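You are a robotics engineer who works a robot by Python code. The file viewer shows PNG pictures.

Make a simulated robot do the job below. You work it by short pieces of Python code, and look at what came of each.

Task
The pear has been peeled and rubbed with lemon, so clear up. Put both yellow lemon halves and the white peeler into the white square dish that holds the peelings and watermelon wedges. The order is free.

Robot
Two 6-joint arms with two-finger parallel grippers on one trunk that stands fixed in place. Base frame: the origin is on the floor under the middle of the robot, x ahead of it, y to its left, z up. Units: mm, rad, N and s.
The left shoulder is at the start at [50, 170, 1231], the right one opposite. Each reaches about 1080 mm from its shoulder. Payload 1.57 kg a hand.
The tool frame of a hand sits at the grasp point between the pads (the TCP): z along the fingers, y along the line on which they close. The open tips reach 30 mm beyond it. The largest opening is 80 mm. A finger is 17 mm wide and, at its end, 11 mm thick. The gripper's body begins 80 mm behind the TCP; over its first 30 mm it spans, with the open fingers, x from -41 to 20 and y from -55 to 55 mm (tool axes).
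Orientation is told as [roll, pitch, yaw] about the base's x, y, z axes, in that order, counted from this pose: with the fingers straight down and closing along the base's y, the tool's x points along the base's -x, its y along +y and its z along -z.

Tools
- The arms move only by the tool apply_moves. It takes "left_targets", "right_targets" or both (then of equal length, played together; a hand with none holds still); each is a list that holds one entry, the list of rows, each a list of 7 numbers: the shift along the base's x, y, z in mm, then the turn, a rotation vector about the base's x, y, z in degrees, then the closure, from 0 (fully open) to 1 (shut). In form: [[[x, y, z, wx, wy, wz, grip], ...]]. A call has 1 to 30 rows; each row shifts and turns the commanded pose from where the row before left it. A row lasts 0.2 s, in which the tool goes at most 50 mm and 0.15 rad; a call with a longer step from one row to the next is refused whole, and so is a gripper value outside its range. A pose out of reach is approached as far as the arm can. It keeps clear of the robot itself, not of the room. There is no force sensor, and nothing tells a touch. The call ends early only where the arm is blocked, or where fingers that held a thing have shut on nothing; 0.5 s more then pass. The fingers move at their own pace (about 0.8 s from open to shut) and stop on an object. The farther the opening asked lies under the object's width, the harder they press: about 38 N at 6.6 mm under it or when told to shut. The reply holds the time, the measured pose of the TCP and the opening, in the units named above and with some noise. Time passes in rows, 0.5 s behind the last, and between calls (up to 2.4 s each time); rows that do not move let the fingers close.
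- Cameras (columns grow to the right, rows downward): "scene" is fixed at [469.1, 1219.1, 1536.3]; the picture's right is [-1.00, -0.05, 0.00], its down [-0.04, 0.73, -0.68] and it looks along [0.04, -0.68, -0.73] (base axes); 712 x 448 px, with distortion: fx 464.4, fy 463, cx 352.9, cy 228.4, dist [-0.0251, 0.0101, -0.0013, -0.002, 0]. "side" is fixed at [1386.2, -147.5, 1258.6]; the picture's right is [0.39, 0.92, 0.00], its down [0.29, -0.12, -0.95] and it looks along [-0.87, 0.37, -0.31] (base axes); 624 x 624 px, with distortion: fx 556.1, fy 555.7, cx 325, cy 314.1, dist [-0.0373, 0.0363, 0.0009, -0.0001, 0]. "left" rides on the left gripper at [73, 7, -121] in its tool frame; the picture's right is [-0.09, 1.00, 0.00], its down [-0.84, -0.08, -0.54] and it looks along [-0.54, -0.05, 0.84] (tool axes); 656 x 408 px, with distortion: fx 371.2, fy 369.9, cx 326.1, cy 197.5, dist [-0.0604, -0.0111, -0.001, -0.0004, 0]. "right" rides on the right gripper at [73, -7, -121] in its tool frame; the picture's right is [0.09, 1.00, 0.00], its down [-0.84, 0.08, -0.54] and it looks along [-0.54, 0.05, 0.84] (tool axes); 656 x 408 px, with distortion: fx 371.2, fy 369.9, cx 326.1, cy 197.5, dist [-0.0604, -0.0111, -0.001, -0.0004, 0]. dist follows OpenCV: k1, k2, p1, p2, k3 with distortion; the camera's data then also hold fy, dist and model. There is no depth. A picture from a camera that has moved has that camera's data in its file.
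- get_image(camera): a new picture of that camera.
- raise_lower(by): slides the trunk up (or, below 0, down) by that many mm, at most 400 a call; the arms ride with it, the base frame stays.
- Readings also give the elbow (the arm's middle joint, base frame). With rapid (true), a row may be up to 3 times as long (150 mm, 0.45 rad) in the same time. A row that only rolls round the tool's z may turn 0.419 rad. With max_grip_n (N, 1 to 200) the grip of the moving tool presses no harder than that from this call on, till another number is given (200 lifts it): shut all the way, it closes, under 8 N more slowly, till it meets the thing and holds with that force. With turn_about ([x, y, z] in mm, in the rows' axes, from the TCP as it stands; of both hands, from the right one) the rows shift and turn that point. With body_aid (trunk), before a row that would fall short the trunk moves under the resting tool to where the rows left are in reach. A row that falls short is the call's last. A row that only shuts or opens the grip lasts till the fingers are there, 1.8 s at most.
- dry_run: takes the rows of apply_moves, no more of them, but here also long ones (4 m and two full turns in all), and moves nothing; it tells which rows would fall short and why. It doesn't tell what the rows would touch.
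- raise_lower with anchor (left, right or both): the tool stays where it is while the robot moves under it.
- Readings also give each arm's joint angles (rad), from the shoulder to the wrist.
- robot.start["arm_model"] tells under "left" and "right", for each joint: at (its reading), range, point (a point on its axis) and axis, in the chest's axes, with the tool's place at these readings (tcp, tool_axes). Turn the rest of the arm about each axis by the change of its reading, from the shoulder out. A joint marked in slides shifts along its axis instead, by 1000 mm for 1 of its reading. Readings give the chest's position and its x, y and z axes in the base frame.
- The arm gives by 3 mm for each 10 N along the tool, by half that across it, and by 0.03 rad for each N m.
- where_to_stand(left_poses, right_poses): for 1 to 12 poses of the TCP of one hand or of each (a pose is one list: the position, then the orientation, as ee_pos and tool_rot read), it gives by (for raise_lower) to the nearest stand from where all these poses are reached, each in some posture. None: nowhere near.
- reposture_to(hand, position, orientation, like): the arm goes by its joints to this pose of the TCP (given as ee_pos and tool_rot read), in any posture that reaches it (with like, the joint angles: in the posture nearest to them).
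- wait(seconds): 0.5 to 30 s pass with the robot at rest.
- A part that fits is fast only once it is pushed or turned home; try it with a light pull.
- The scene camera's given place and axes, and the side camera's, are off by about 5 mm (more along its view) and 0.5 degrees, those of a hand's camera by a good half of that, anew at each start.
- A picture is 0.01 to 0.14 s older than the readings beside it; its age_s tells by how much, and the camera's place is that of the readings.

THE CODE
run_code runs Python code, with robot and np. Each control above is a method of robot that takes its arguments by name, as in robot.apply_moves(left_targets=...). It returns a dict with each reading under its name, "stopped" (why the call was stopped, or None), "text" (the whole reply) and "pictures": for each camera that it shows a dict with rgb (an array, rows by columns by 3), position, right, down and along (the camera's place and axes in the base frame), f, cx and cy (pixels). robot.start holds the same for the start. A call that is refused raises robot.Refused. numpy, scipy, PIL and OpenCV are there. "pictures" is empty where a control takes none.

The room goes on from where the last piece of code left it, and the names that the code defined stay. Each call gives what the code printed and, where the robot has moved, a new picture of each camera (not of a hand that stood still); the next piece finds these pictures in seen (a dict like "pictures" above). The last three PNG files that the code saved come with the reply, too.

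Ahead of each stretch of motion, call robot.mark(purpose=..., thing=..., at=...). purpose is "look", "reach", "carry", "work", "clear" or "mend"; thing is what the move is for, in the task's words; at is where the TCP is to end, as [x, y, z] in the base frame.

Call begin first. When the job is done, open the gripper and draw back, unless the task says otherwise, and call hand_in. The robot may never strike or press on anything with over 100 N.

Request:
begin()

```text
The code runs in /workdir/runs/start0.
time: 0.0
left_ee_pos: [793.6, 169.7, 1008.7]
left_tool_rot: [0.001, 0.001, 0.0]
left_finger_gap: 80.1
left_joint angles: [0.0, 0.0, 0.152, 0.188, 0.0, -1.571, 0.0]
left_elbow: [692.1, 168.6, 1233.5]
right_ee_pos: [793.2, -169.7, 1009.2]
right_tool_rot: [0.0, 0.002, 0.0]
right_finger_gap: 79.9
right_joint angles: [0.0, 0.0, 0.154, 0.188, 0.0, -1.571, 0.0]
right_elbow: [692.2, -169.9, 1232.6]
trunk travel left (down, up): [-736.0, 234.0]
chest position: [2.0, 1.0, 1230.1]
chest axes: [[1.0, 0.0, -0.0018], [0.0, 1.0, 0.0], [0.0018, 0.0, 1.0]]
at 0 s; pictures: scene, right, left, side
```

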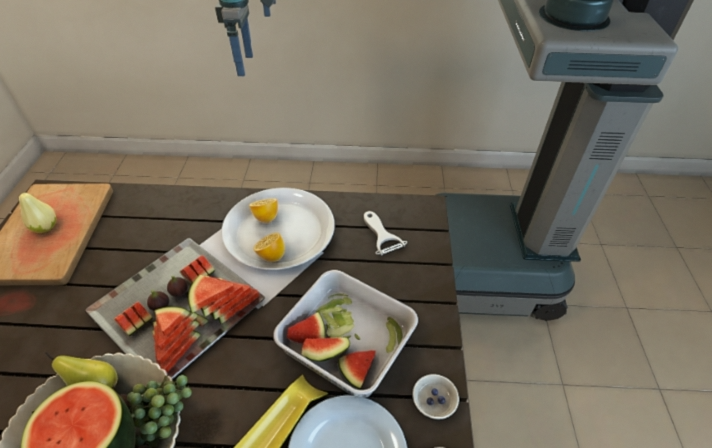

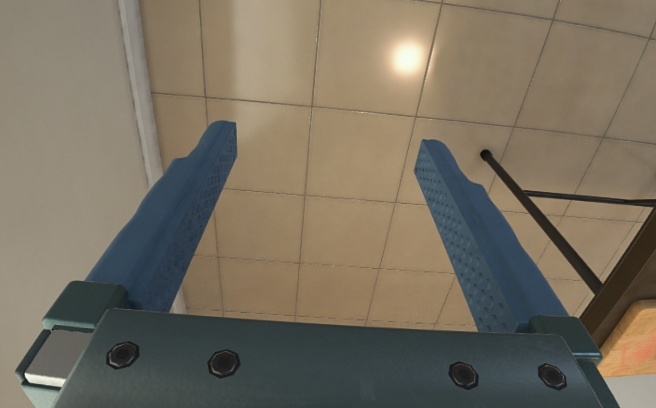

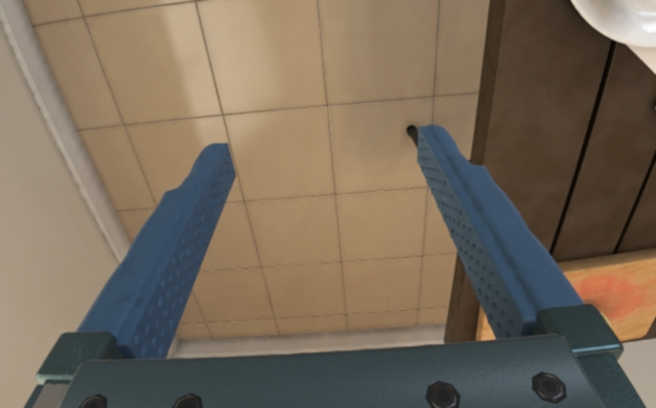

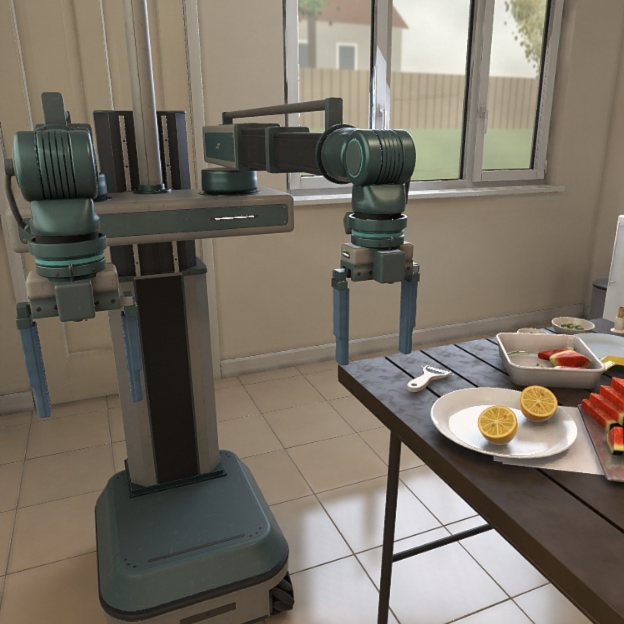

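```python
import cv2, json
from PIL import Image
print(robot.start.keys())
print(robot.start['arm_model'])
P=robot.start['pictures']
for k,v in P.items():
    print(k,{a:b for a,b in v.items() if a!='rgb'})
def crop(img,x0,y0,x1,y1,s,name,grid=10):
    im=cv2.resize(np.ascontiguousarray(img[y0:y1,x0:x1]),None,fx=s,fy=s,interpolation=cv2.INTER_CUBIC)
    im=im.copy()
    if grid:
      for x in range((x0//grid+1)*grid,x1,grid):
        X=int((x-x0+0.5)*s); cv2.line(im,(X,0),(X,6),(0,255,255),1)
        if x%(2*grid)==0: cv2.putText(im,str(x),(X-12,18),0,0.4,(0,255,255),1)
      for y in range((y0//grid+1)*grid,y1,grid):
        Y=int((y-y0+0.5)*s); cv2.line(im,(0,Y),(6,Y),(0,255,255),1)
        if y%(2*grid)==0: cv2.putText(im,str(y),(8,Y+4),0,0.4,(0,255,255),1)
    Image.fromarray(im).save(name)
crop(P['scene']['rgb'],210,170,440,410,4,'a.png')
crop(P['side']['rgb'],390,300,624,490,4,'b.png')
```

```text
dict_keys(['stopped', 'text', 'time', 'left_ee_pos', 'left_tool_rot', 'left_finger_gap', 'left_joint angles', 'left_elbow', 'right_ee_pos', 'right_tool_rot', 'right_finger_gap', 'right_joint angles', 'right_elbow', 'trunk travel left (down, up)', 'chest position', 'chest axes', 'pictures', 'arm_model'])
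{'left': {'at': [0.0, 0.0, 0.15272, 0.18902, 0.0, -1.5701, 0.0], 'range': [[-1.8675, 1.8675], [0.0, 0.0], [0.0, 0.24435], [0.0, 0.24435], [-2.86234, 2.86234], [-2.00713, 2.00713], [-3.00197, 3.00197]], 'point': [[48.0, 170.0, -109.2], [47.8, 170.0, 0.8], [480.5, 170.0, 1.6], [689.5, 170.0, 1.9], [689.5, 170.0, 1.9], [789.5, 170.0, 2.1], [789.6, 170.0, -62.9]], 'axis': [[-0.0018, 0.0, 1.0], [0.0, 0.0, 0.0], [1.0, 0.0, 0.0018], [1.0, 0.0, 0.0018], [-1.0, 0.0, -0.0018], [0.0, -1.0, -0.0001], [-0.0025, -0.0001, 1.0]], 'slides': [False, False, True, True, False, False, False], 'tcp': [790.0, 170.0, -217.9], 'tool_axes': [[-1.0, 0.0, -0.0025], [0.0, 1.0, 0.0001], [0.0025, 0.0001, -1.0]]}, 'right': {'at': [0.0, 0.00017, 0.15289, 0.18884, 0.0, -1.5701, 0.0], 'range': [[-1.8675, 1.8675], [0.0, 0.0], [0.0, 0.24435], [0.0, 0.24435], [-2.86234, 2.86234], [-2.00713, 2.00713], [-3.00197, 3.00197]], 'point': [[48.0, -170.0, -109.2], [47.8, -170.0, 0.8], [480.7, -170.0, 1.6], [689.5, -170.0, 1.9], [689.5, -170.0, 1.9], [789.5, -170.0, 2.1], [789.6, -170.0, -62.9]], 'axis': [[0.0018, 0.0, -1.0], [0.0, 0.0, 0.0], [1.0, 0.0, 0.0018], [1.0, 0.0, 0.0018], [1.0, 0.0, 0.0018], [0.0, -1.0, 0.0], [0.0025, 0.0, -1.0]], 'slides': [False, False, True, True, False, False, False], 'tcp': [790.0, -170.0, -217.9], 'tool_axes': [[-1.0, 0.0001, -0.0025], [0.0001, 1.0, 0.0], [0.0025, 0.0, -1.0]]}}
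scene {'position': array([ 469.1, 1219.1, 1536.3]), 'right': array([-0.9986, -0.0526,  0.    ]), 'down': array([-0.0384,  0.729 , -0.6834]), 'along': array([ 0.0359, -0.6825, -0.73  ]), 'f': 464.4, 'cx': 352.9, 'cy': 228.4, 'fy': 463.0, 'dist': array([-0.0251,  0.0101, -0.0013, -0.002 ,  0.    ]), 'model': 'radial', 'age_s': 0.063}
right {'position': array([ 720.4, -176.4, 1129.5]), 'right': array([-0.0914,  0.9959, -0.0014]), 'down': array([0.8371, 0.0776, 0.5416]), 'along': array([ 0.5394,  0.0484, -0.8406]), 'f': 371.2, 'cx': 326.1, 'cy': 197.5, 'fy': 369.9, 'dist': array([-0.0604, -0.0111, -0.001 , -0.0004,  0.    ]), 'model': 'radial', 'age_s': 0.047}
left {'position': array([ 721.3,  176.9, 1128.7]), 'right': array([9.270e-02, 9.957e-01, 5.000e-04]), 'down': array([ 0.8364, -0.0781,  0.5426]), 'along': array([ 0.5403, -0.0499, -0.8401]), 'f': 371.2, 'cx': 326.1, 'cy': 197.5, 'fy': 369.9, 'dist': array([-0.0604, -0.0111, -0.001 , -0.0004,  0.    ]), 'model': 'radial', 'age_s': 0.022}
side {'position': array([1386.2, -147.5, 1258.6]), 'right': array([0.3923, 0.9199, 0.    ]), 'down': array([ 0.2878, -0.1227, -0.9498]), 'along': array([-0.8737,  0.3726, -0.3129]), 'f': 556.1, 'cx': 325.0, 'cy': 314.1, 'fy': 555.7, 'dist': array([-0.0373,  0.0363,  0.0009, -0.0001,  0.    ]), 'model': 'radial', 'age_s': 0.062}
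at 0 s; pictures: a.png, b.png
```

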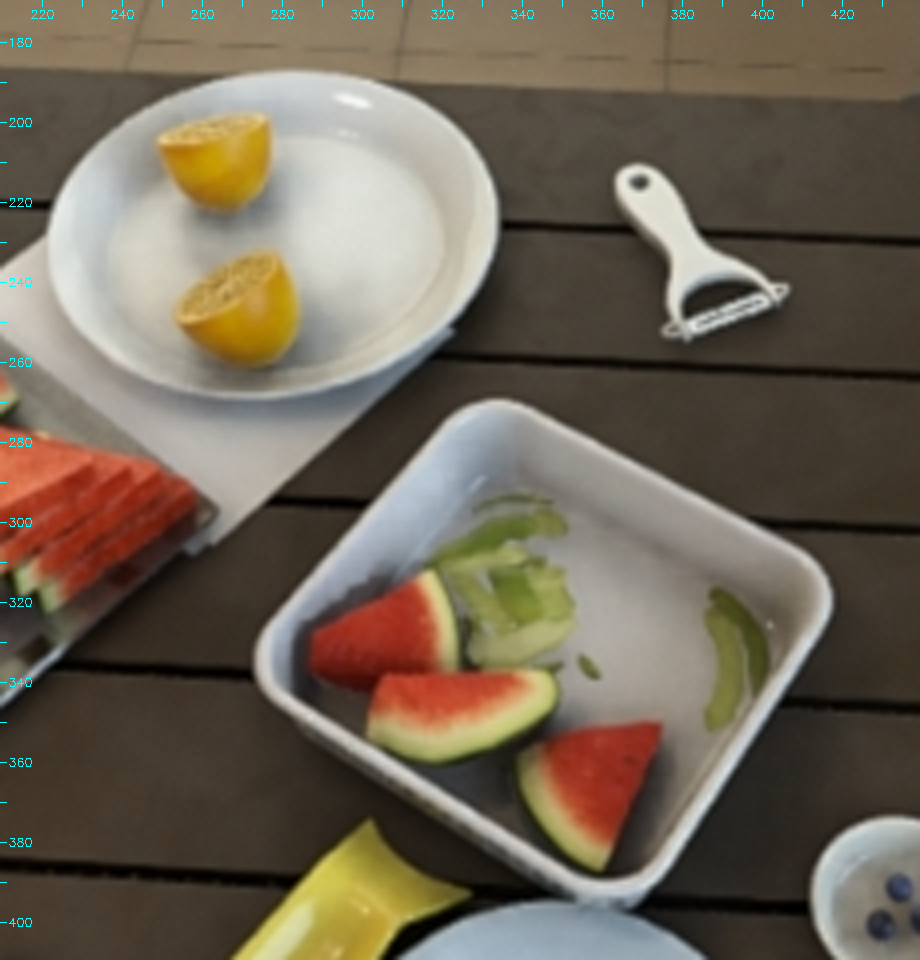

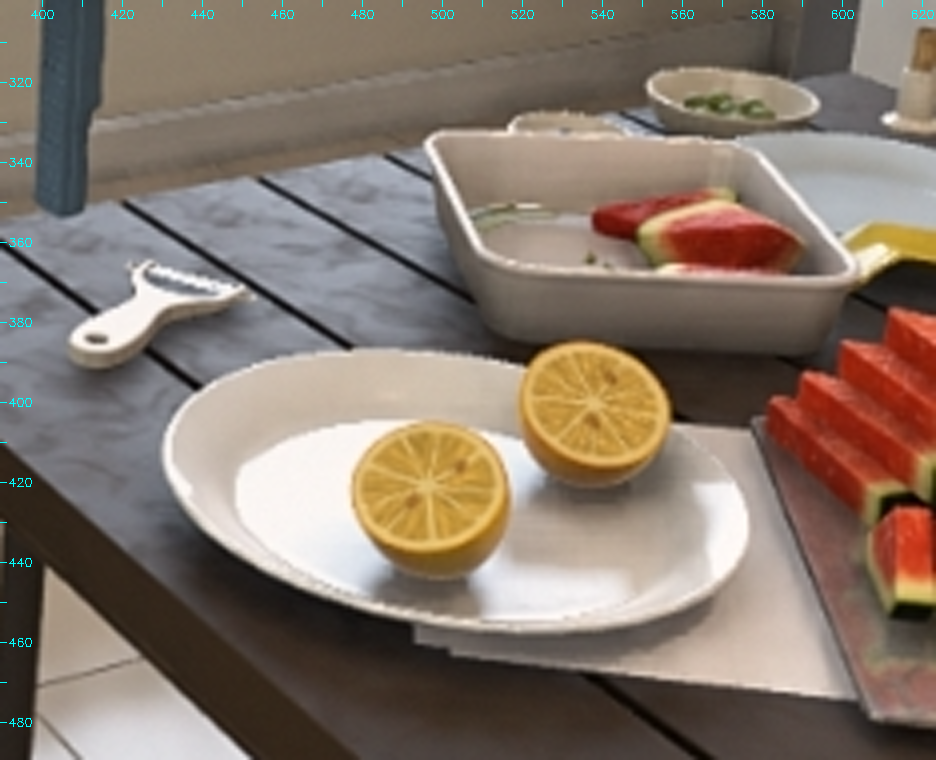

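```python
def ray(c,u,v):
    K=np.array([[c['f'],0,c['cx']],[0,c['fy'],c['cy']],[0,0,1.]])
    p=cv2.undistortPoints(np.array([[[u,v]]],float),K,np.array(c['dist'],float))[0,0]
    d=p[0]*np.array(c['right'])+p[1]*np.array(c['down'])+np.array(c['along'])
    return np.array(c['position'],float),d/np.linalg.norm(d)
def tri(*obs):
    A=np.zeros((3,3));b=np.zeros(3);rs=[]
    for c,u,v in obs:
        o,d=ray(c,u,v);M=np.eye(3)-np.outer(d,d);A+=M;b+=M@o;rs.append((o,M))
    p=np.linalg.solve(A,b)
    return p.round(1),[round(float(np.linalg.norm(M@(p-o))),1) for o,M in rs]
def onz(c,u,v,z):
    o,d=ray(c,u,v);return (o+d*(z-o[2])/d[2]).round(1)
def proj(c,p):
    p=np.atleast_2d(np.array(p,float))-np.array(c['position'])
    q=np.stack([p@np.array(c['right']),p@np.array(c['down']),p@np.array(c['along'])],1)
    K=np.array([[c['f'],0,c['cx']],[0,c['fy'],c['cy']],[0,0,1.]])
    return cv2.projectPoints(q,np.zeros(3),np.zeros(3),K,np.array(c['dist'],float))[0][:,0]
S=P['scene'];D=P['side']
def a(x,y): return (S,210+x/4-.5,170+y/4-.5)
def b(x,y): return (D,390+x/4-.5,300+y/4-.5)
print('hole',tri(a(639,181),b(97,339)))
print('peeler end1',tri(a(787,290),b(133,266)))
print('peeler end2',tri(a(667,331),b(247,293)))
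print('lemon1 face',tri(a(215,131),b(430,486)))
print('lemon2 face',tri(a(228,287),b(594,403)))
print('dish corner near',tri(a(497,402),b(486,266)))
print('dish corner right',tri(a(828,595),b(432,136)))
print('dish corner left',tri(a(258,665),b(855,275)))
print('dish corner far',tri(a(608,893),b(745,143)))
print('table corner',tri((S,445,194),(D,338,365)))
crop(S['rgb'],235,185,305,270,12,'a.png',5)
crop(D['rgb'],465,375,570,455,10,'b.png',5)
crop(S['rgb'],350,200,420,265,14,'c.png',5)
```

```text
hole (array([473.5, 442.9, 751.8]), [3.6, 3.6])
peeler end1 (array([387.5, 520.4, 746.2]), [3.9, 3.9])
peeler end2 (array([453.5, 554.4, 748.8]), [1.7, 1.7])
lemon1 face (array([721.6, 452.3, 789. ]), [4.7, 4.7])
lemon2 face (array([691.8, 572. , 789.7]), [4.0, 4.0])
dish corner near (array([541.3, 639.7, 786.6]), [3.6, 3.6])
dish corner right (array([375.2, 744.2, 787.3]), [0.7, 0.7])
dish corner left (array([637. , 799.4, 791.8]), [4.0, 4.0])
dish corner far (array([473. , 897.4, 794.1]), [1.7, 1.7])
table corner (array([286.2, 350.3, 739.6]), [6.2, 6.2])
at 0 s; pictures: a.png, b.png, c.png
```

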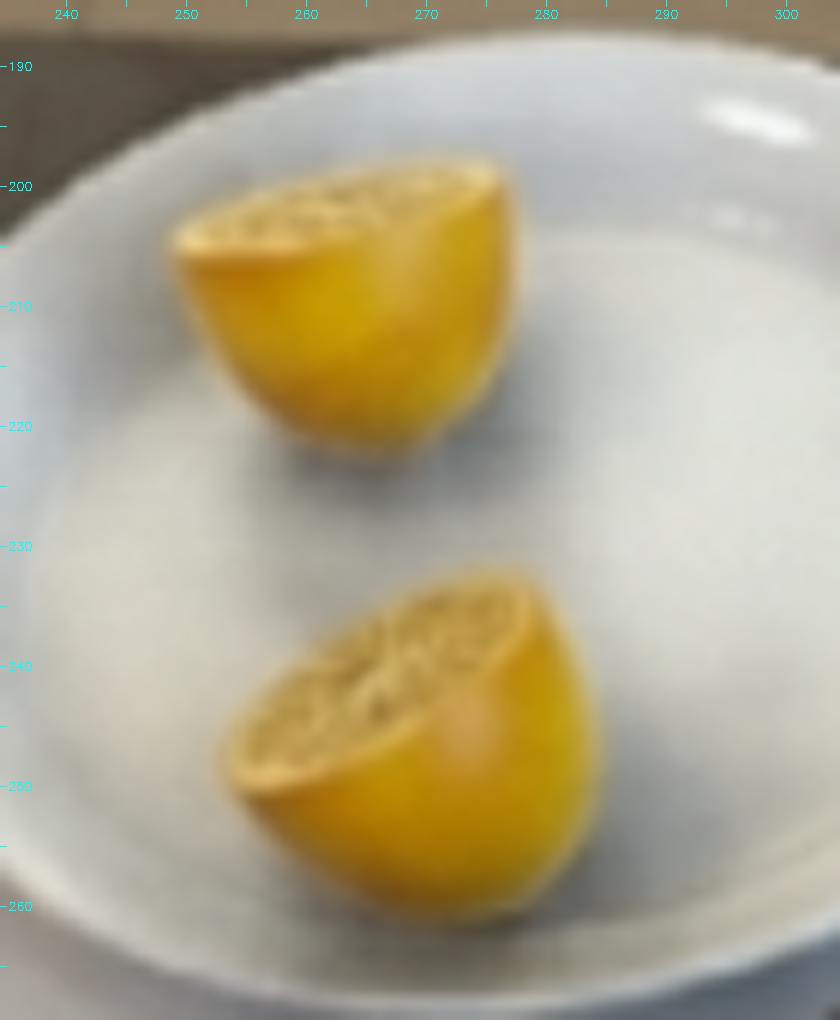

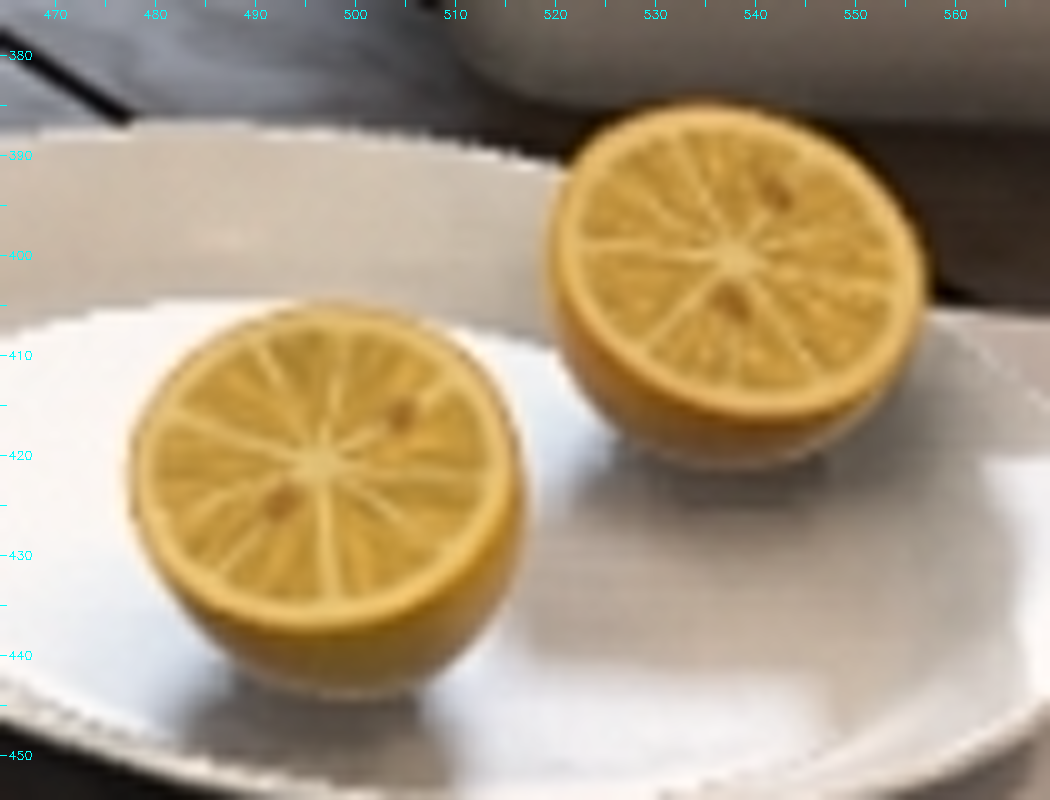

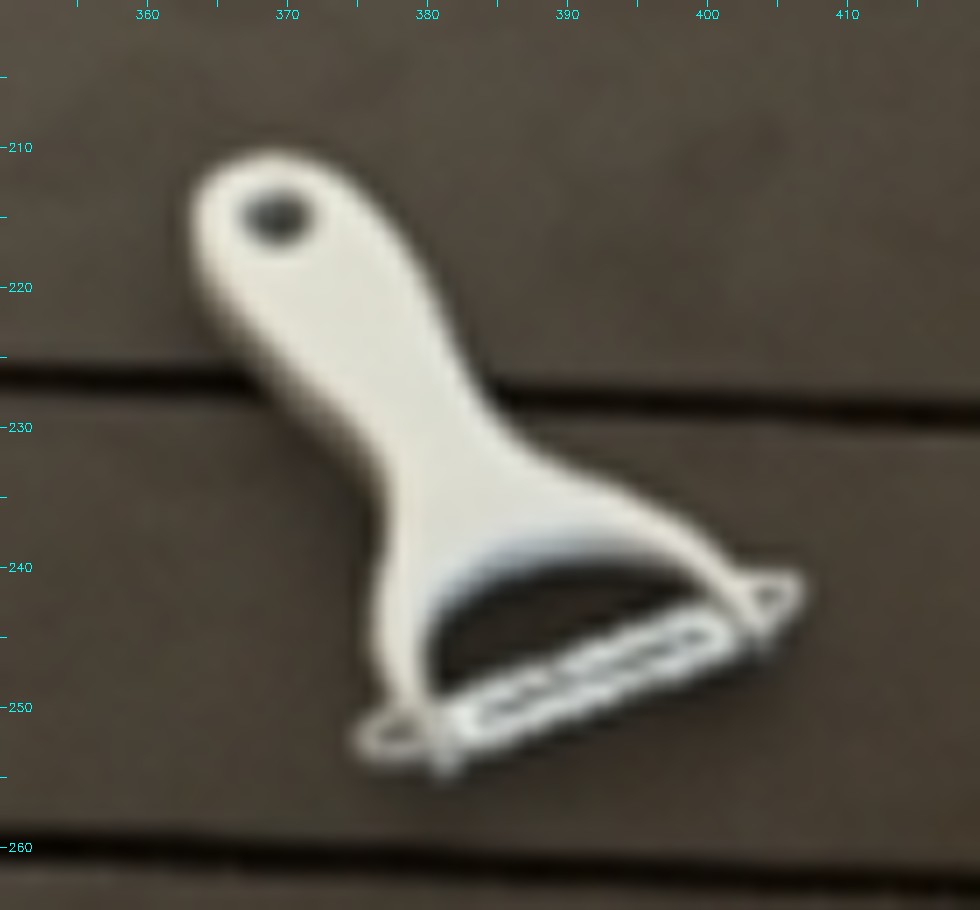

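```python
from scipy.optimize import least_squares
from scipy.spatial.transform import Rotation as R
def A12(pts): return [(235+x/12-.5,185+y/12-.5) for x,y in pts]
def B10(pts): return [(465+x/10-.5,375+y/10-.5) for x,y in pts]
def circ(p,n=180):
    c=p[:3];t,az,r=p[3:6]
    nrm=np.array([np.sin(t)*np.cos(az),np.sin(t)*np.sin(az),np.cos(t)])
    e1=np.array([-np.sin(az),np.cos(az),0]);e2=np.cross(nrm,e1)
    th=np.linspace(0,2*np.pi,n)
    return c+r*(np.outer(np.cos(th),e1)+np.outer(np.sin(th),e2))
def fitc(obs,p0):
    def f(p):
        out=[]
        for i,(c,pts) in enumerate(obs):
            q=proj(c,circ(p,1500))+p[6+2*i:8+2*i]
            for u in pts: out.append(np.min(np.linalg.norm(q-np.array(u),axis=1)))
        return np.r_[out,p[6:]*0.05]
    s=least_squares(f,np.r_[p0,np.zeros(2*len(obs))],diff_step=None,x_scale=np.r_[1,1,1,.02,.02,1,np.ones(2*len(obs))])
    return s.x,np.abs(s.fun).mean()
o1=[(S,A12([(170,243),(230,207),(330,176),(430,160),(505,170),(440,213),(340,243),(240,256)])),(D,B10([(132,470),(180,365),(330,305),(460,355),(513,470),(450,580),(310,628),(190,585)]))]
o2=[(S,A12([(222,765),(270,690),(380,618),(500,572),(540,600),(480,680),(380,750),(270,793)])),(D,B10([(553,230),(590,145),(700,103),(850,155),(926,280),(880,380),(770,416),(620,355)]))]
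for o,p0 in ((o1,[721,452,789,.6,-1.2,31]),(o2,[692,572,789,.6,-.8,31])):
    x,e=fitc(o,p0);print(x[:3].round(1),np.degrees(x[3:5]).round(1),x[5].round(1),x[6:].round(1),e)
print(robot.dry_run(left_targets=[[[-70,280,0,0,0,0,0],[0,0,-30,0,0,0,0],[0,0,-30,0,0,0,0],[0,0,-50,0,0,0,0],[0,0,-100,0,0,0,0]]])['text'])
print(robot.where_to_stand(left_poses=[[721,452,785,0,0,0],[455,475,772,0,0,0],[500,770,800,0,0,0]])['text'])
```

```text
[717.  460.  783.1] [ 32.2 -66.7] 32.4 [-0.7 -5.9  0.5  0.3] 0.12191863087516794
[699.  568.9 793.1] [ 33.2 -32.1] 32.6 [4.5 1.2 0.7 0.6] 0.10819196313717028
left hand would fall short: row 2, 3, 4, 5 (row 2: the arm can't take that pose from this posture; short by 30.0 mm and 0.0 rad; no clear posture reaches the last pose from here; with body_aid the robot looks for a place from which the rows are in reach)
by: None
at 0 s; pictures: scene, side
```

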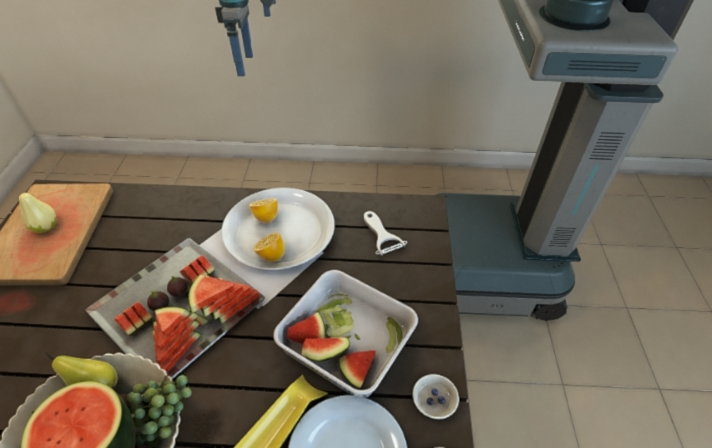

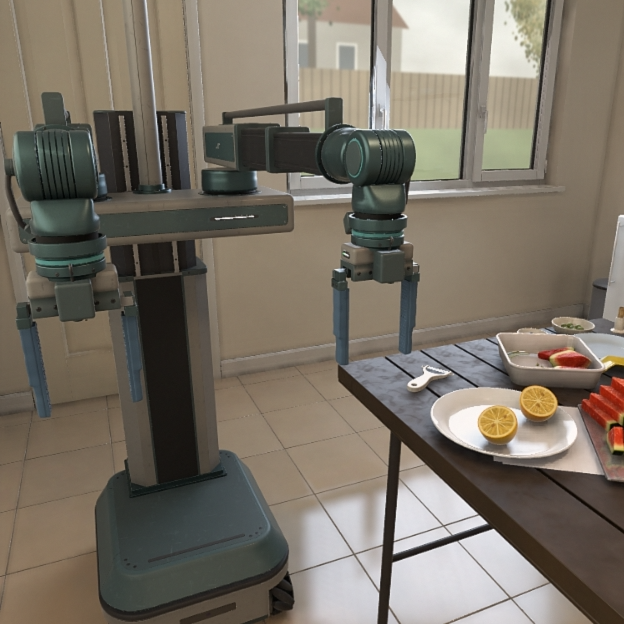

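```python
def ortho(c,z,x0,x1,y0,y1,s,name=None,step=20):
    # picture: right = -y , up = +x
    xs=np.arange(x1,x0,-1/s);ys=np.arange(y1,y0,-1/s)
    X,Y=np.meshgrid(xs,ys,indexing='ij')
    pts=np.stack([X.ravel(),Y.ravel(),np.full(X.size,z)],1)-np.array(c['position'])
    w=pts@np.array(c['along']);xn=pts@np.array(c['right'])/w;yn=pts@np.array(c['down'])/w
    k1,k2,p1,p2,k3=c['dist'];r2=xn**2+yn**2;rad=1+k1*r2+k2*r2**2
    u=c['f']*(xn*rad+2*p1*xn*yn+p2*(r2+2*xn**2))+c['cx'];v=c['fy']*(yn*rad+p1*(r2+2*yn**2)+2*p2*xn*yn)+c['cy']
    u[(w<=0)|(r2>2)]=-10
    im=cv2.remap(np.ascontiguousarray(c['rgb']),u.reshape(X.shape).astype('f4'),v.reshape(X.shape).astype('f4'),cv2.INTER_CUBIC)
    for x in range(int(np.ceil(x0/step))*step,int(x1),step):
        r=int((x1-x)*s);cv2.putText(im,str(x),(2,r+4),0,0.4,(0,255,255),1)
        for y in range(int(np.ceil(y0/step))*step,int(y1),step):
            cv2.circle(im,(int((y1-y)*s),r),1,(0,160,255),-1)
    for y in range(int(np.ceil(y0/step))*step,int(y1),step):
        cv2.putText(im,str(y),(int((y1-y)*s)-12,12),0,0.4,(0,255,255),1)
    if name: Image.fromarray(im).save(name)
    return im
def avg(cam,n=6):
    ims=[robot.get_image(camera=cam)['pictures'][cam] for i in range(n)]
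    c=dict(ims[-1]);c['rgb']=np.mean([i['rgb'] for i in ims],0).astype('u1')
    for k in ('position','right','down','along'): c[k]=np.mean([i[k] for i in ims],0)
    return c
S0=avg('scene',4);D0=avg('side',4)
ortho(S0,747,340,680,600,940,3,'a.png')
ortho(S0,790,340,680,600,940,3,'b.png')
ortho(S0,750,340,860,330,680,2,'c.png')
for p in ([721,452,785,0,0,-1.16],[721,452,785,0,0,1.98],[455,475,772,0,0,2.07],[455,475,772,0,0,-1.07],[692,572,785,0,0,-0.56]):
    print(p,robot.where_to_stand(left_poses=[p])['text'])
```

```text
[721, 452, 785, 0, 0, -1.16] by: None
[721, 452, 785, 0, 0, 1.98] by: None
[455, 475, 772, 0, 0, 2.07] by: None
[455, 475, 772, 0, 0, -1.07] by: None
[692, 572, 785, 0, 0, -0.56] by: None
at 0 s; pictures: scene, side, a.png, b.png, c.png
```

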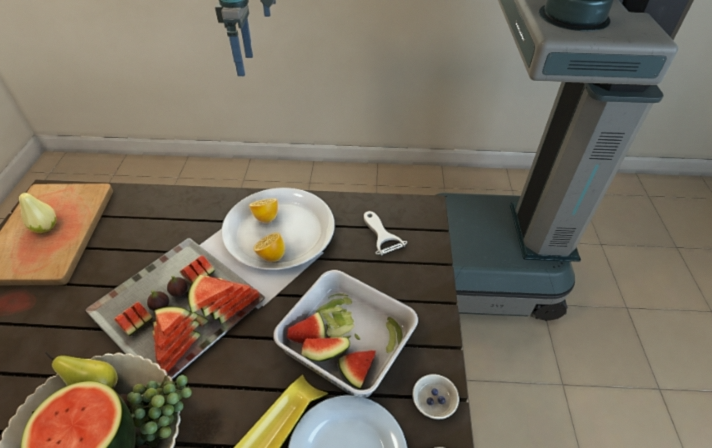

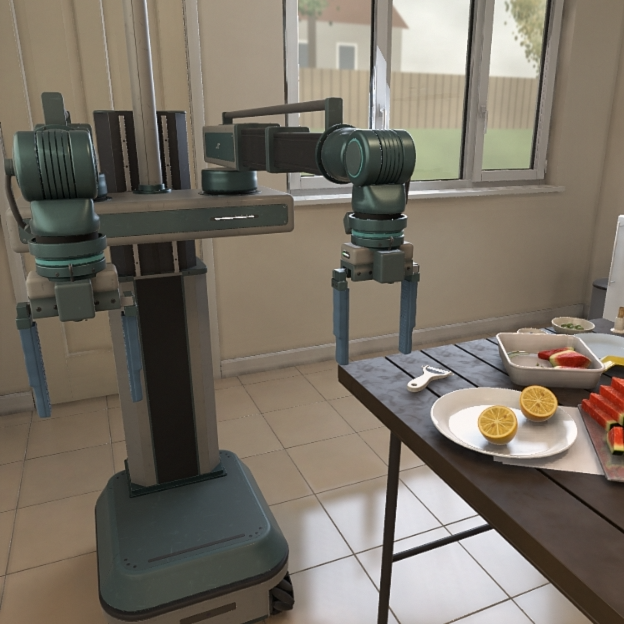

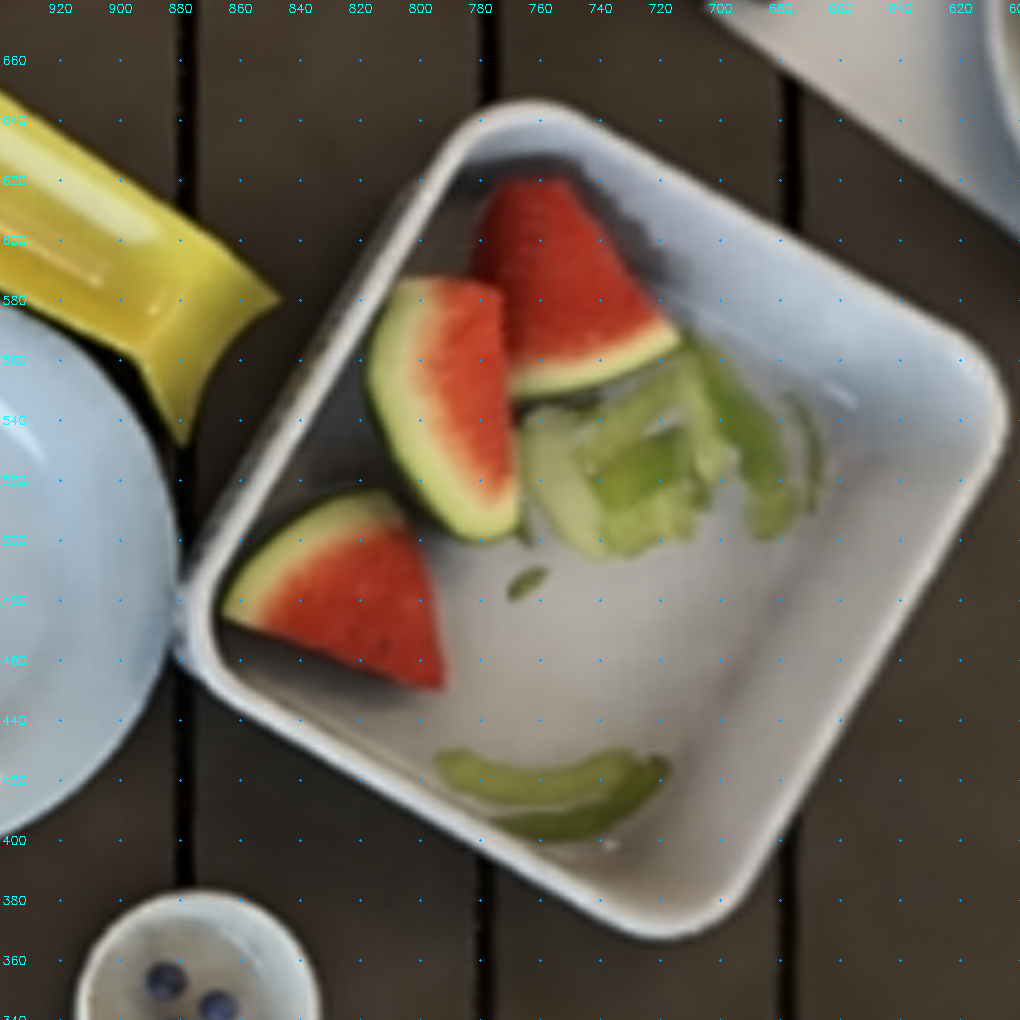

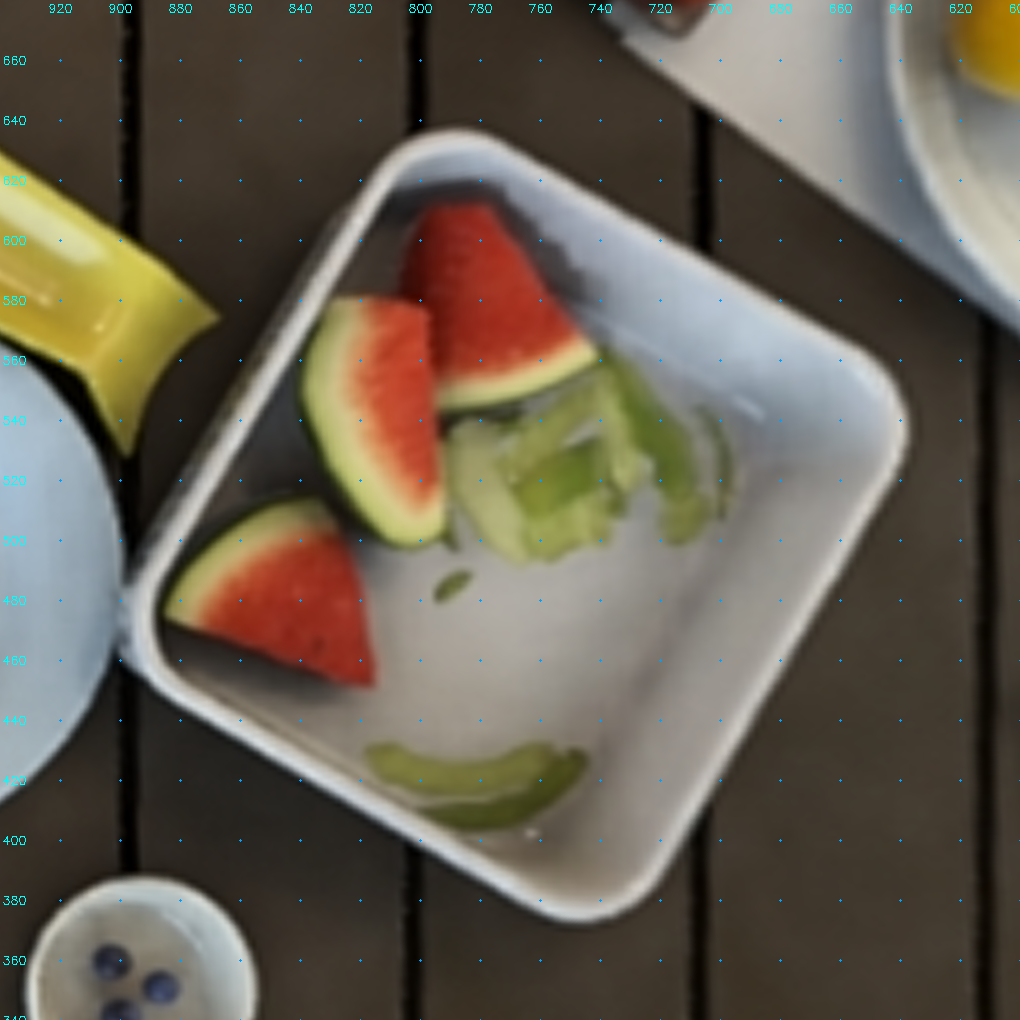

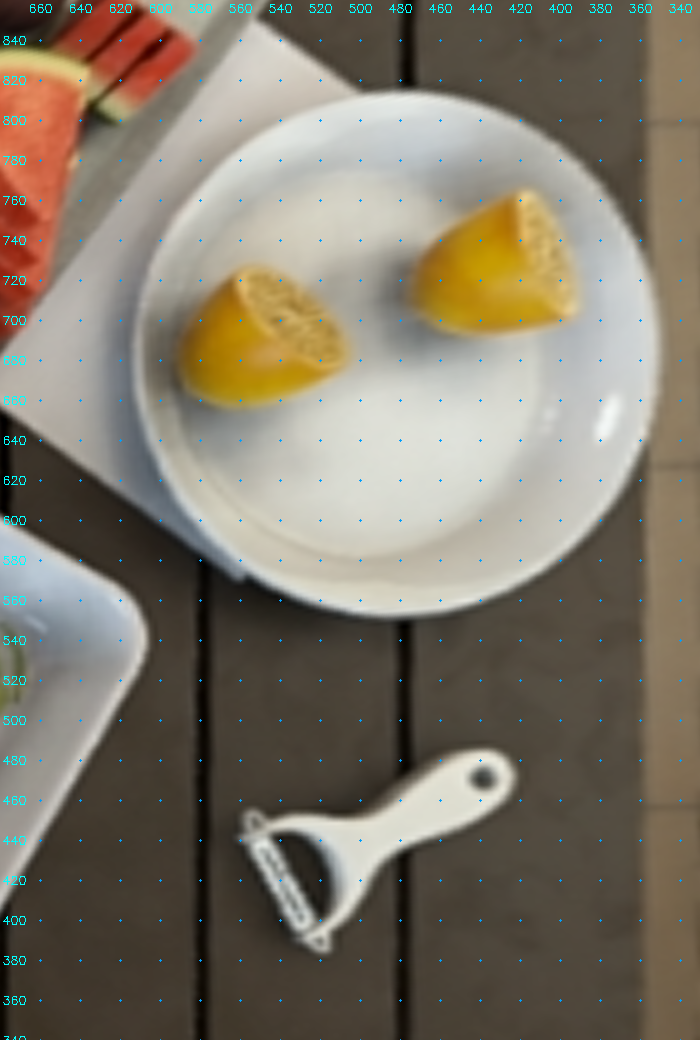

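```python
st={'pos':np.array(robot.start['left_ee_pos']),'yaw':0.0,'g':0.0}
def upd(r):
    st['pos']=np.array(r['left_ee_pos']);st['yaw']=np.degrees(r['left_tool_rot'][2]);st['r']=r
    print('t',r['time'],'pos',r['left_ee_pos'],'rot',np.degrees(r['left_tool_rot']).round(1),'gap',r['left_finger_gap'],'stopped',r['stopped'])
    return r
def rows_to(x,y,yaw,g=None,vmax=42,wmax=8):
    d=np.array([x,y])-st['pos'][:2];w=yaw-st['yaw']
    w=(w+180)%360-180
    g=st['g'] if g is None else g
    for n in range(2,31):
        t=(np.arange(n)+.5)/n
        k=np.minimum(1,np.minimum(t,1-t)/0.25);k=np.sin(k*np.pi/2);k/=k.sum()
        if k.max()*np.linalg.norm(d)<=vmax and k.max()*abs(w)<=wmax: break
    c=np.cumsum(k)
    return [[float(d[0]*q),float(d[1]*q),0,0,0,float(w*q),float(np.clip(st['g']+(g-st['g'])*s,0,1))] for q,s in zip(k,c)],g
def go(x,y,yaw,g=None,**kw):
    rows,g=rows_to(x,y,yaw,g,**kw)
    r=robot.apply_moves(left_targets=[rows]);st['g']=g
    return upd(r)
def toz(z):
    return upd(robot.raise_lower(by=float(z-st['pos'][2])))
def grip(g,**kw):
    r=robot.apply_moves(left_targets=[[[0,0,0,0,0,0,g]]],**kw);st['g']=g
    return upd(r)
rows,_=rows_to(447,484,119,0.35)
t=robot.dry_run(left_targets=[rows])['text'];print(len(rows),t)
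if 'fall short' not in t or 'no row' in t:
    robot.mark(purpose='reach',thing='white peeler',at=[447,484,772])
    r=go(447,484,119,0.35);print(r['text'])
```

```text
19 every row is in reach
t 4.2 pos [447.2, 484.6, 1008.9] rot [-1.00e-01  3.00e-01  1.19e+02] gap 53.9 stopped None
time: 4.2
left_ee_pos: [447.2, 484.6, 1008.9]
left_tool_rot: [-0.001, 0.006, 2.077]
left_finger_gap: 53.9
left_joint angles: [0.675, 0.0, 0.037, 0.068, 0.007, -1.569, 1.401]
left_elbow: [365.4, 423.7, 1234.6]
right_ee_pos: [793.2, -169.3, 1009.7]
right_tool_rot: [0.0, 0.002, 0.0]
right_finger_gap: 79.9
right_joint angles: [0.0, 0.0, 0.154, 0.188, 0.0, -1.571, 0.0]
right_elbow: [692.1, -170.8, 1230.5]
left joints allow a turn about the tool's z of: [4.363, -1.571]
trunk travel left (down, up): [-736.0, 234.0]
chest position: [1.8, 0.7, 1231.8]
chest axes: [[1.0, 0.0, -0.0012], [0.0, 1.0, -0.0005], [0.0012, 0.0005, 1.0]]
at 4 s; pictures: scene, left, side
```

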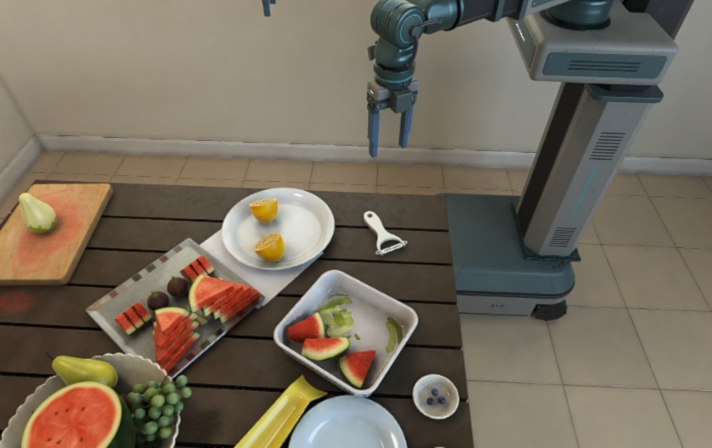

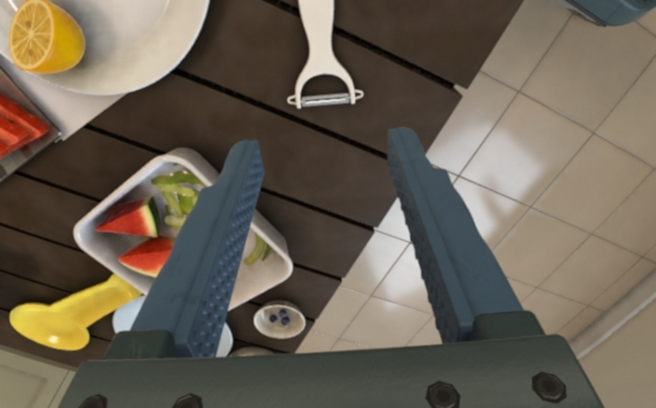

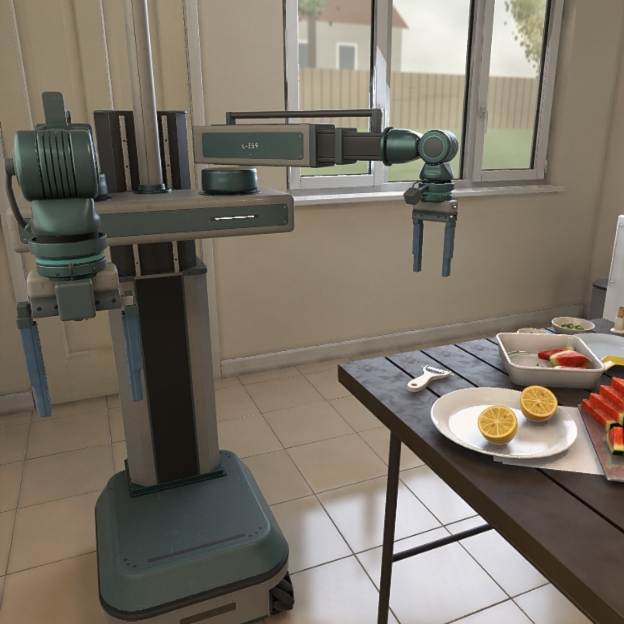

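```python
np.set_printoptions(suppress=True)
L1=avg('left',4);S1=avg('scene',3);D1=avg('side',3);R1=st['r']
robot.mark(purpose='reach',thing='white peeler',at=[447,484,772])
r=toz(820)
L2=avg('left',4);S2=avg('scene',3);D2=avg('side',3);R2=r
crop(L1['rgb'],0,0,480,320,2,'a.png',20)
crop(L2['rgb'],160,0,640,320,2,'b.png',20)
ortho(L2,750,360,520,400,580,5,'c.png',10)
```

```text
t 6.8 pos [445.1, 485.6, 820.1] rot [ -0.1   0.3 118.9] gap 53.9 stopped None
at 7 s; pictures: scene, right, left, side, a.png, b.png, c.png
```

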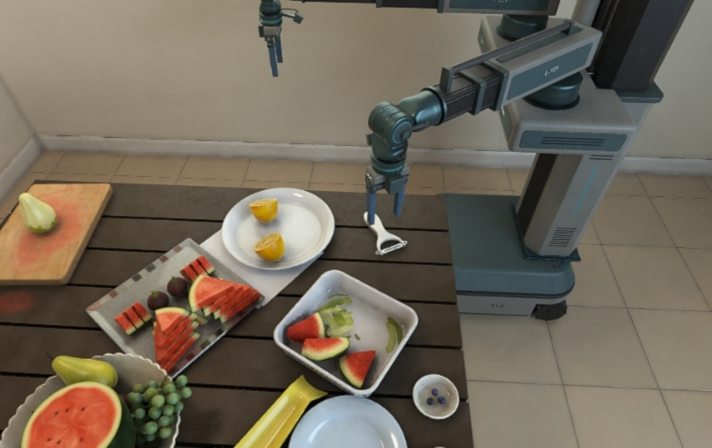

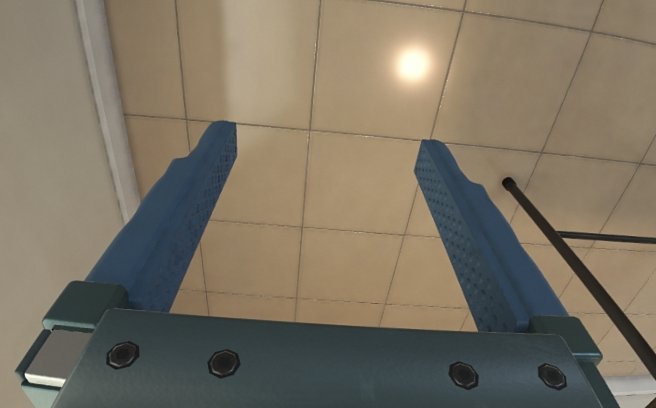

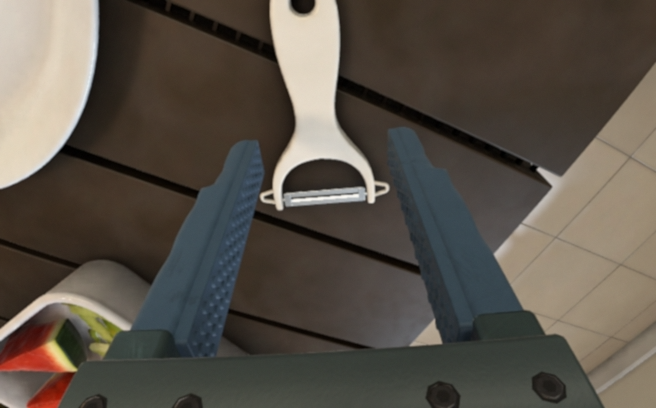

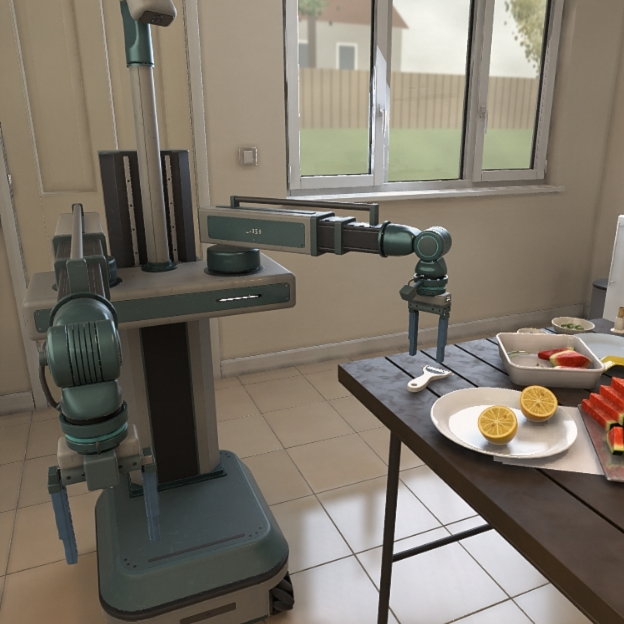

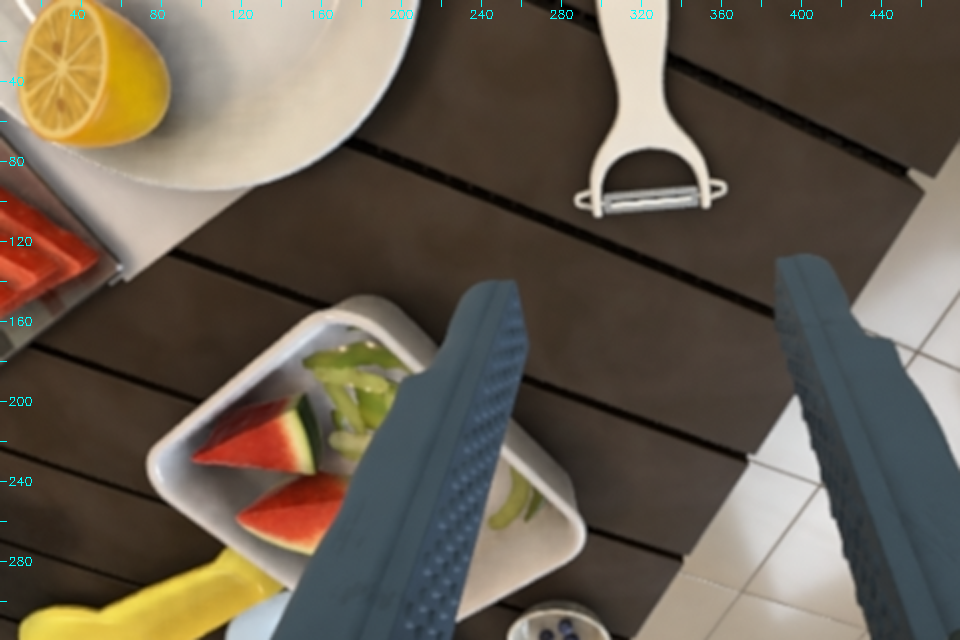

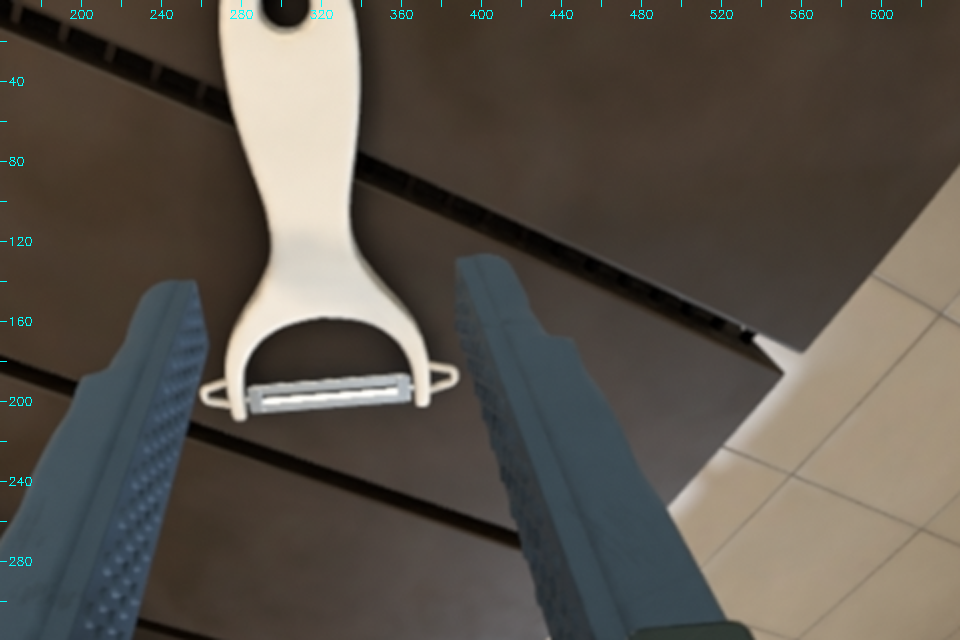

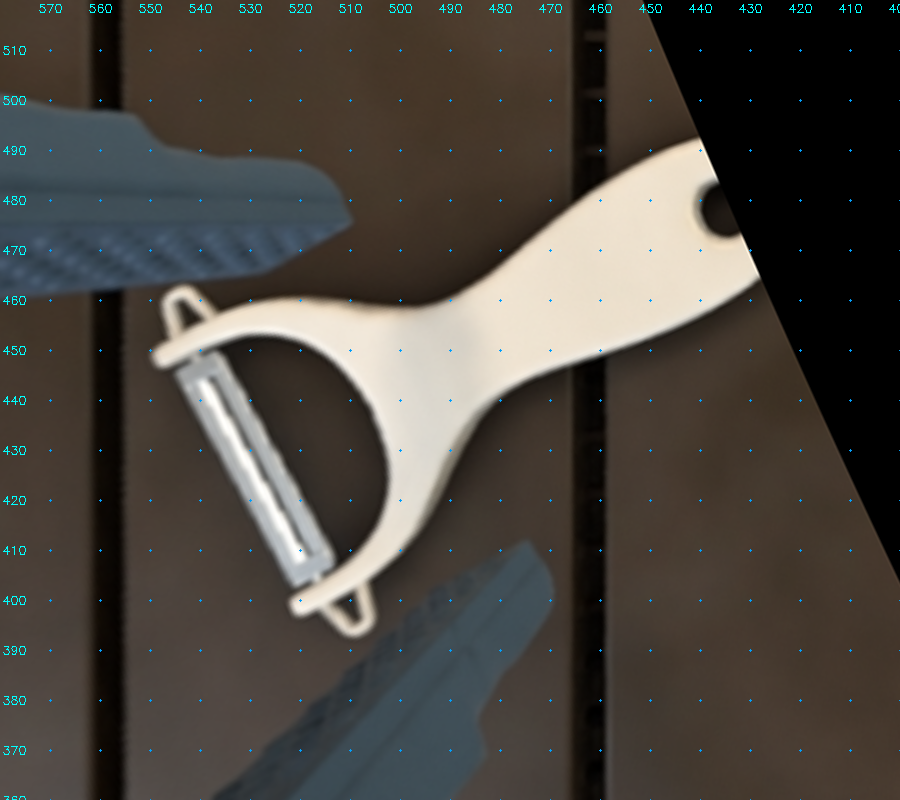

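```python
def tiles(items,name,h=16,s=10,cols=3):
    out=[]
    for lab,c,u,v in items:
        u=int(round(u));v=int(round(v))
        im=cv2.copyMakeBorder(np.ascontiguousarray(c['rgb']),h,h,h,h,cv2.BORDER_CONSTANT)[v:v+2*h+1,u:u+2*h+1]
        im=(255*(im/255.)**0.7).astype('u1')
        im=cv2.resize(im,None,fx=s,fy=s,interpolation=cv2.INTER_CUBIC)
        for i in range(-h//5*5+5,h+1,5):
            for j in range(-h//5*5+5,h+1,5):
                cv2.circle(im,(int((i+h+.5)*s),int((j+h+.5)*s)),3 if i==j==0 else 1,(255,0,0) if i==j==0 else (0,255,255),-1)
        cv2.putText(im,f'{lab} {u},{v}',(3,14),0,0.5,(0,255,0),1);out.append(im)
    while len(out)%cols: out.append(np.zeros_like(out[0]))
    Image.fromarray(np.vstack([np.hstack(out[i:i+cols]) for i in range(0,len(out),cols)])).save(name)
def Rtool(rot): return R.from_euler('xyz',rot).as_matrix()@np.diag([-1,1,-1])
def tips(r):
    M=Rtool(r['left_tool_rot']);p=np.array(r['left_ee_pos']);g=r['left_finger_gap']
    return [p+M@np.array([0,s*(g/2+4.5),30]) for s in (-1,1)]
it=[]
for lab,c,rr in (('S1',S1,R1),('D1',D1,R1),('S2',S2,R2),('D2',D2,R2),('S0',S0,robot.start),('D0',D0,robot.start)):
    for i,t in enumerate(tips(rr)):
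        q=proj(c,t)[0];it.append((lab+str(i),c,*q));print(lab,i,t.round(1),q.round(1))
tiles(it,'a.png',cols=4,h=12)
tiles([('L1 g1',L1,460,91),('L2 g1',L2,553,180),('S g1',S0,450,231),('D g1',D0,386,356),('L1 g2',L1,374,229),('L1 g3',L1,341,279),('S g2',S0,453,265),('D g2',D0,420,350),('S g3',S0,457,304),('D g3',D0,454,344),('D ear',D0,425,366),('D ear',D0,450,373)],'b.png',cols=4,h=12)
def l1(x,y): return (L1,x/2-.5,y/2-.5)
def l2(x,y): return (L2,160+x/2-.5,y/2-.5)
print(tri(l1(575,201),l2(201,394)),tri(l1(727,188),l2(459,375)),tri(l1(650,148),l2(328,318)))
print(tri(l1(598,218),l2(240,421)),tri(l1(706,209),l2(423,407)))
print('table',tri(l1(934,179),l2(802,353)),tri(l1(925,193),l2(785,375)))
print([proj(L2,np.array(R2['left_ee_pos'])+Rtool(R2['left_tool_rot'])@np.array([x,y,30])).round(1) for y in (-27,27) for x in (8.5,-8.5)])
```

```text
S1 0 [474.8 499.7 978.9] [369.5 154.3]
S1 1 [419.8 469.2 978.9] [397.7 145.7]
D1 0 [474.8 499.7 978.9] [442.3 276.6]
D1 1 [419.8 469.2 978.9] [415. 272.]
S2 0 [472.7 500.7 790.1] [368.2 222.2]
S2 1 [417.7 470.3 790.1] [392.9 213.5]
D2 0 [472.7 500.7 790.1] [436.3 362.1]
D2 1 [417.7 470.3 790.1] [410.6 355.2]
S0 0 [793.6 125.2 978.7] [246.8  58.3]
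S0 1 [793.6 214.3 978.7] [239.   76.1]
D0 0 [793.6 125.2 978.7] [339.4 362.7]
D0 1 [793.6 214.3 978.7] [400.3 352.3]
(array([463.2, 545.7, 748.5]), [1.0, 1.0]) (array([394.7, 506.5, 752. ]), [0.5, 0.5]) (array([439.1, 502.7, 756.6]), [0.8, 0.8])
(array([449. , 548.4, 751.6]), [0.9, 0.9]) (array([399.7, 520.6, 752.6]), [0.6, 0.6])
table (array([295.5, 459.6, 743.3]), [0.0, 0.0]) (array([296.3, 467.8, 744.7]), [0.0, 0.0])
[array([[261. , 143.4]]), array([[267.7, 176.6]]), array([[383.7, 132.9]]), array([[384.1, 167.2]])]
at 7 s; pictures: a.png, b.png
```

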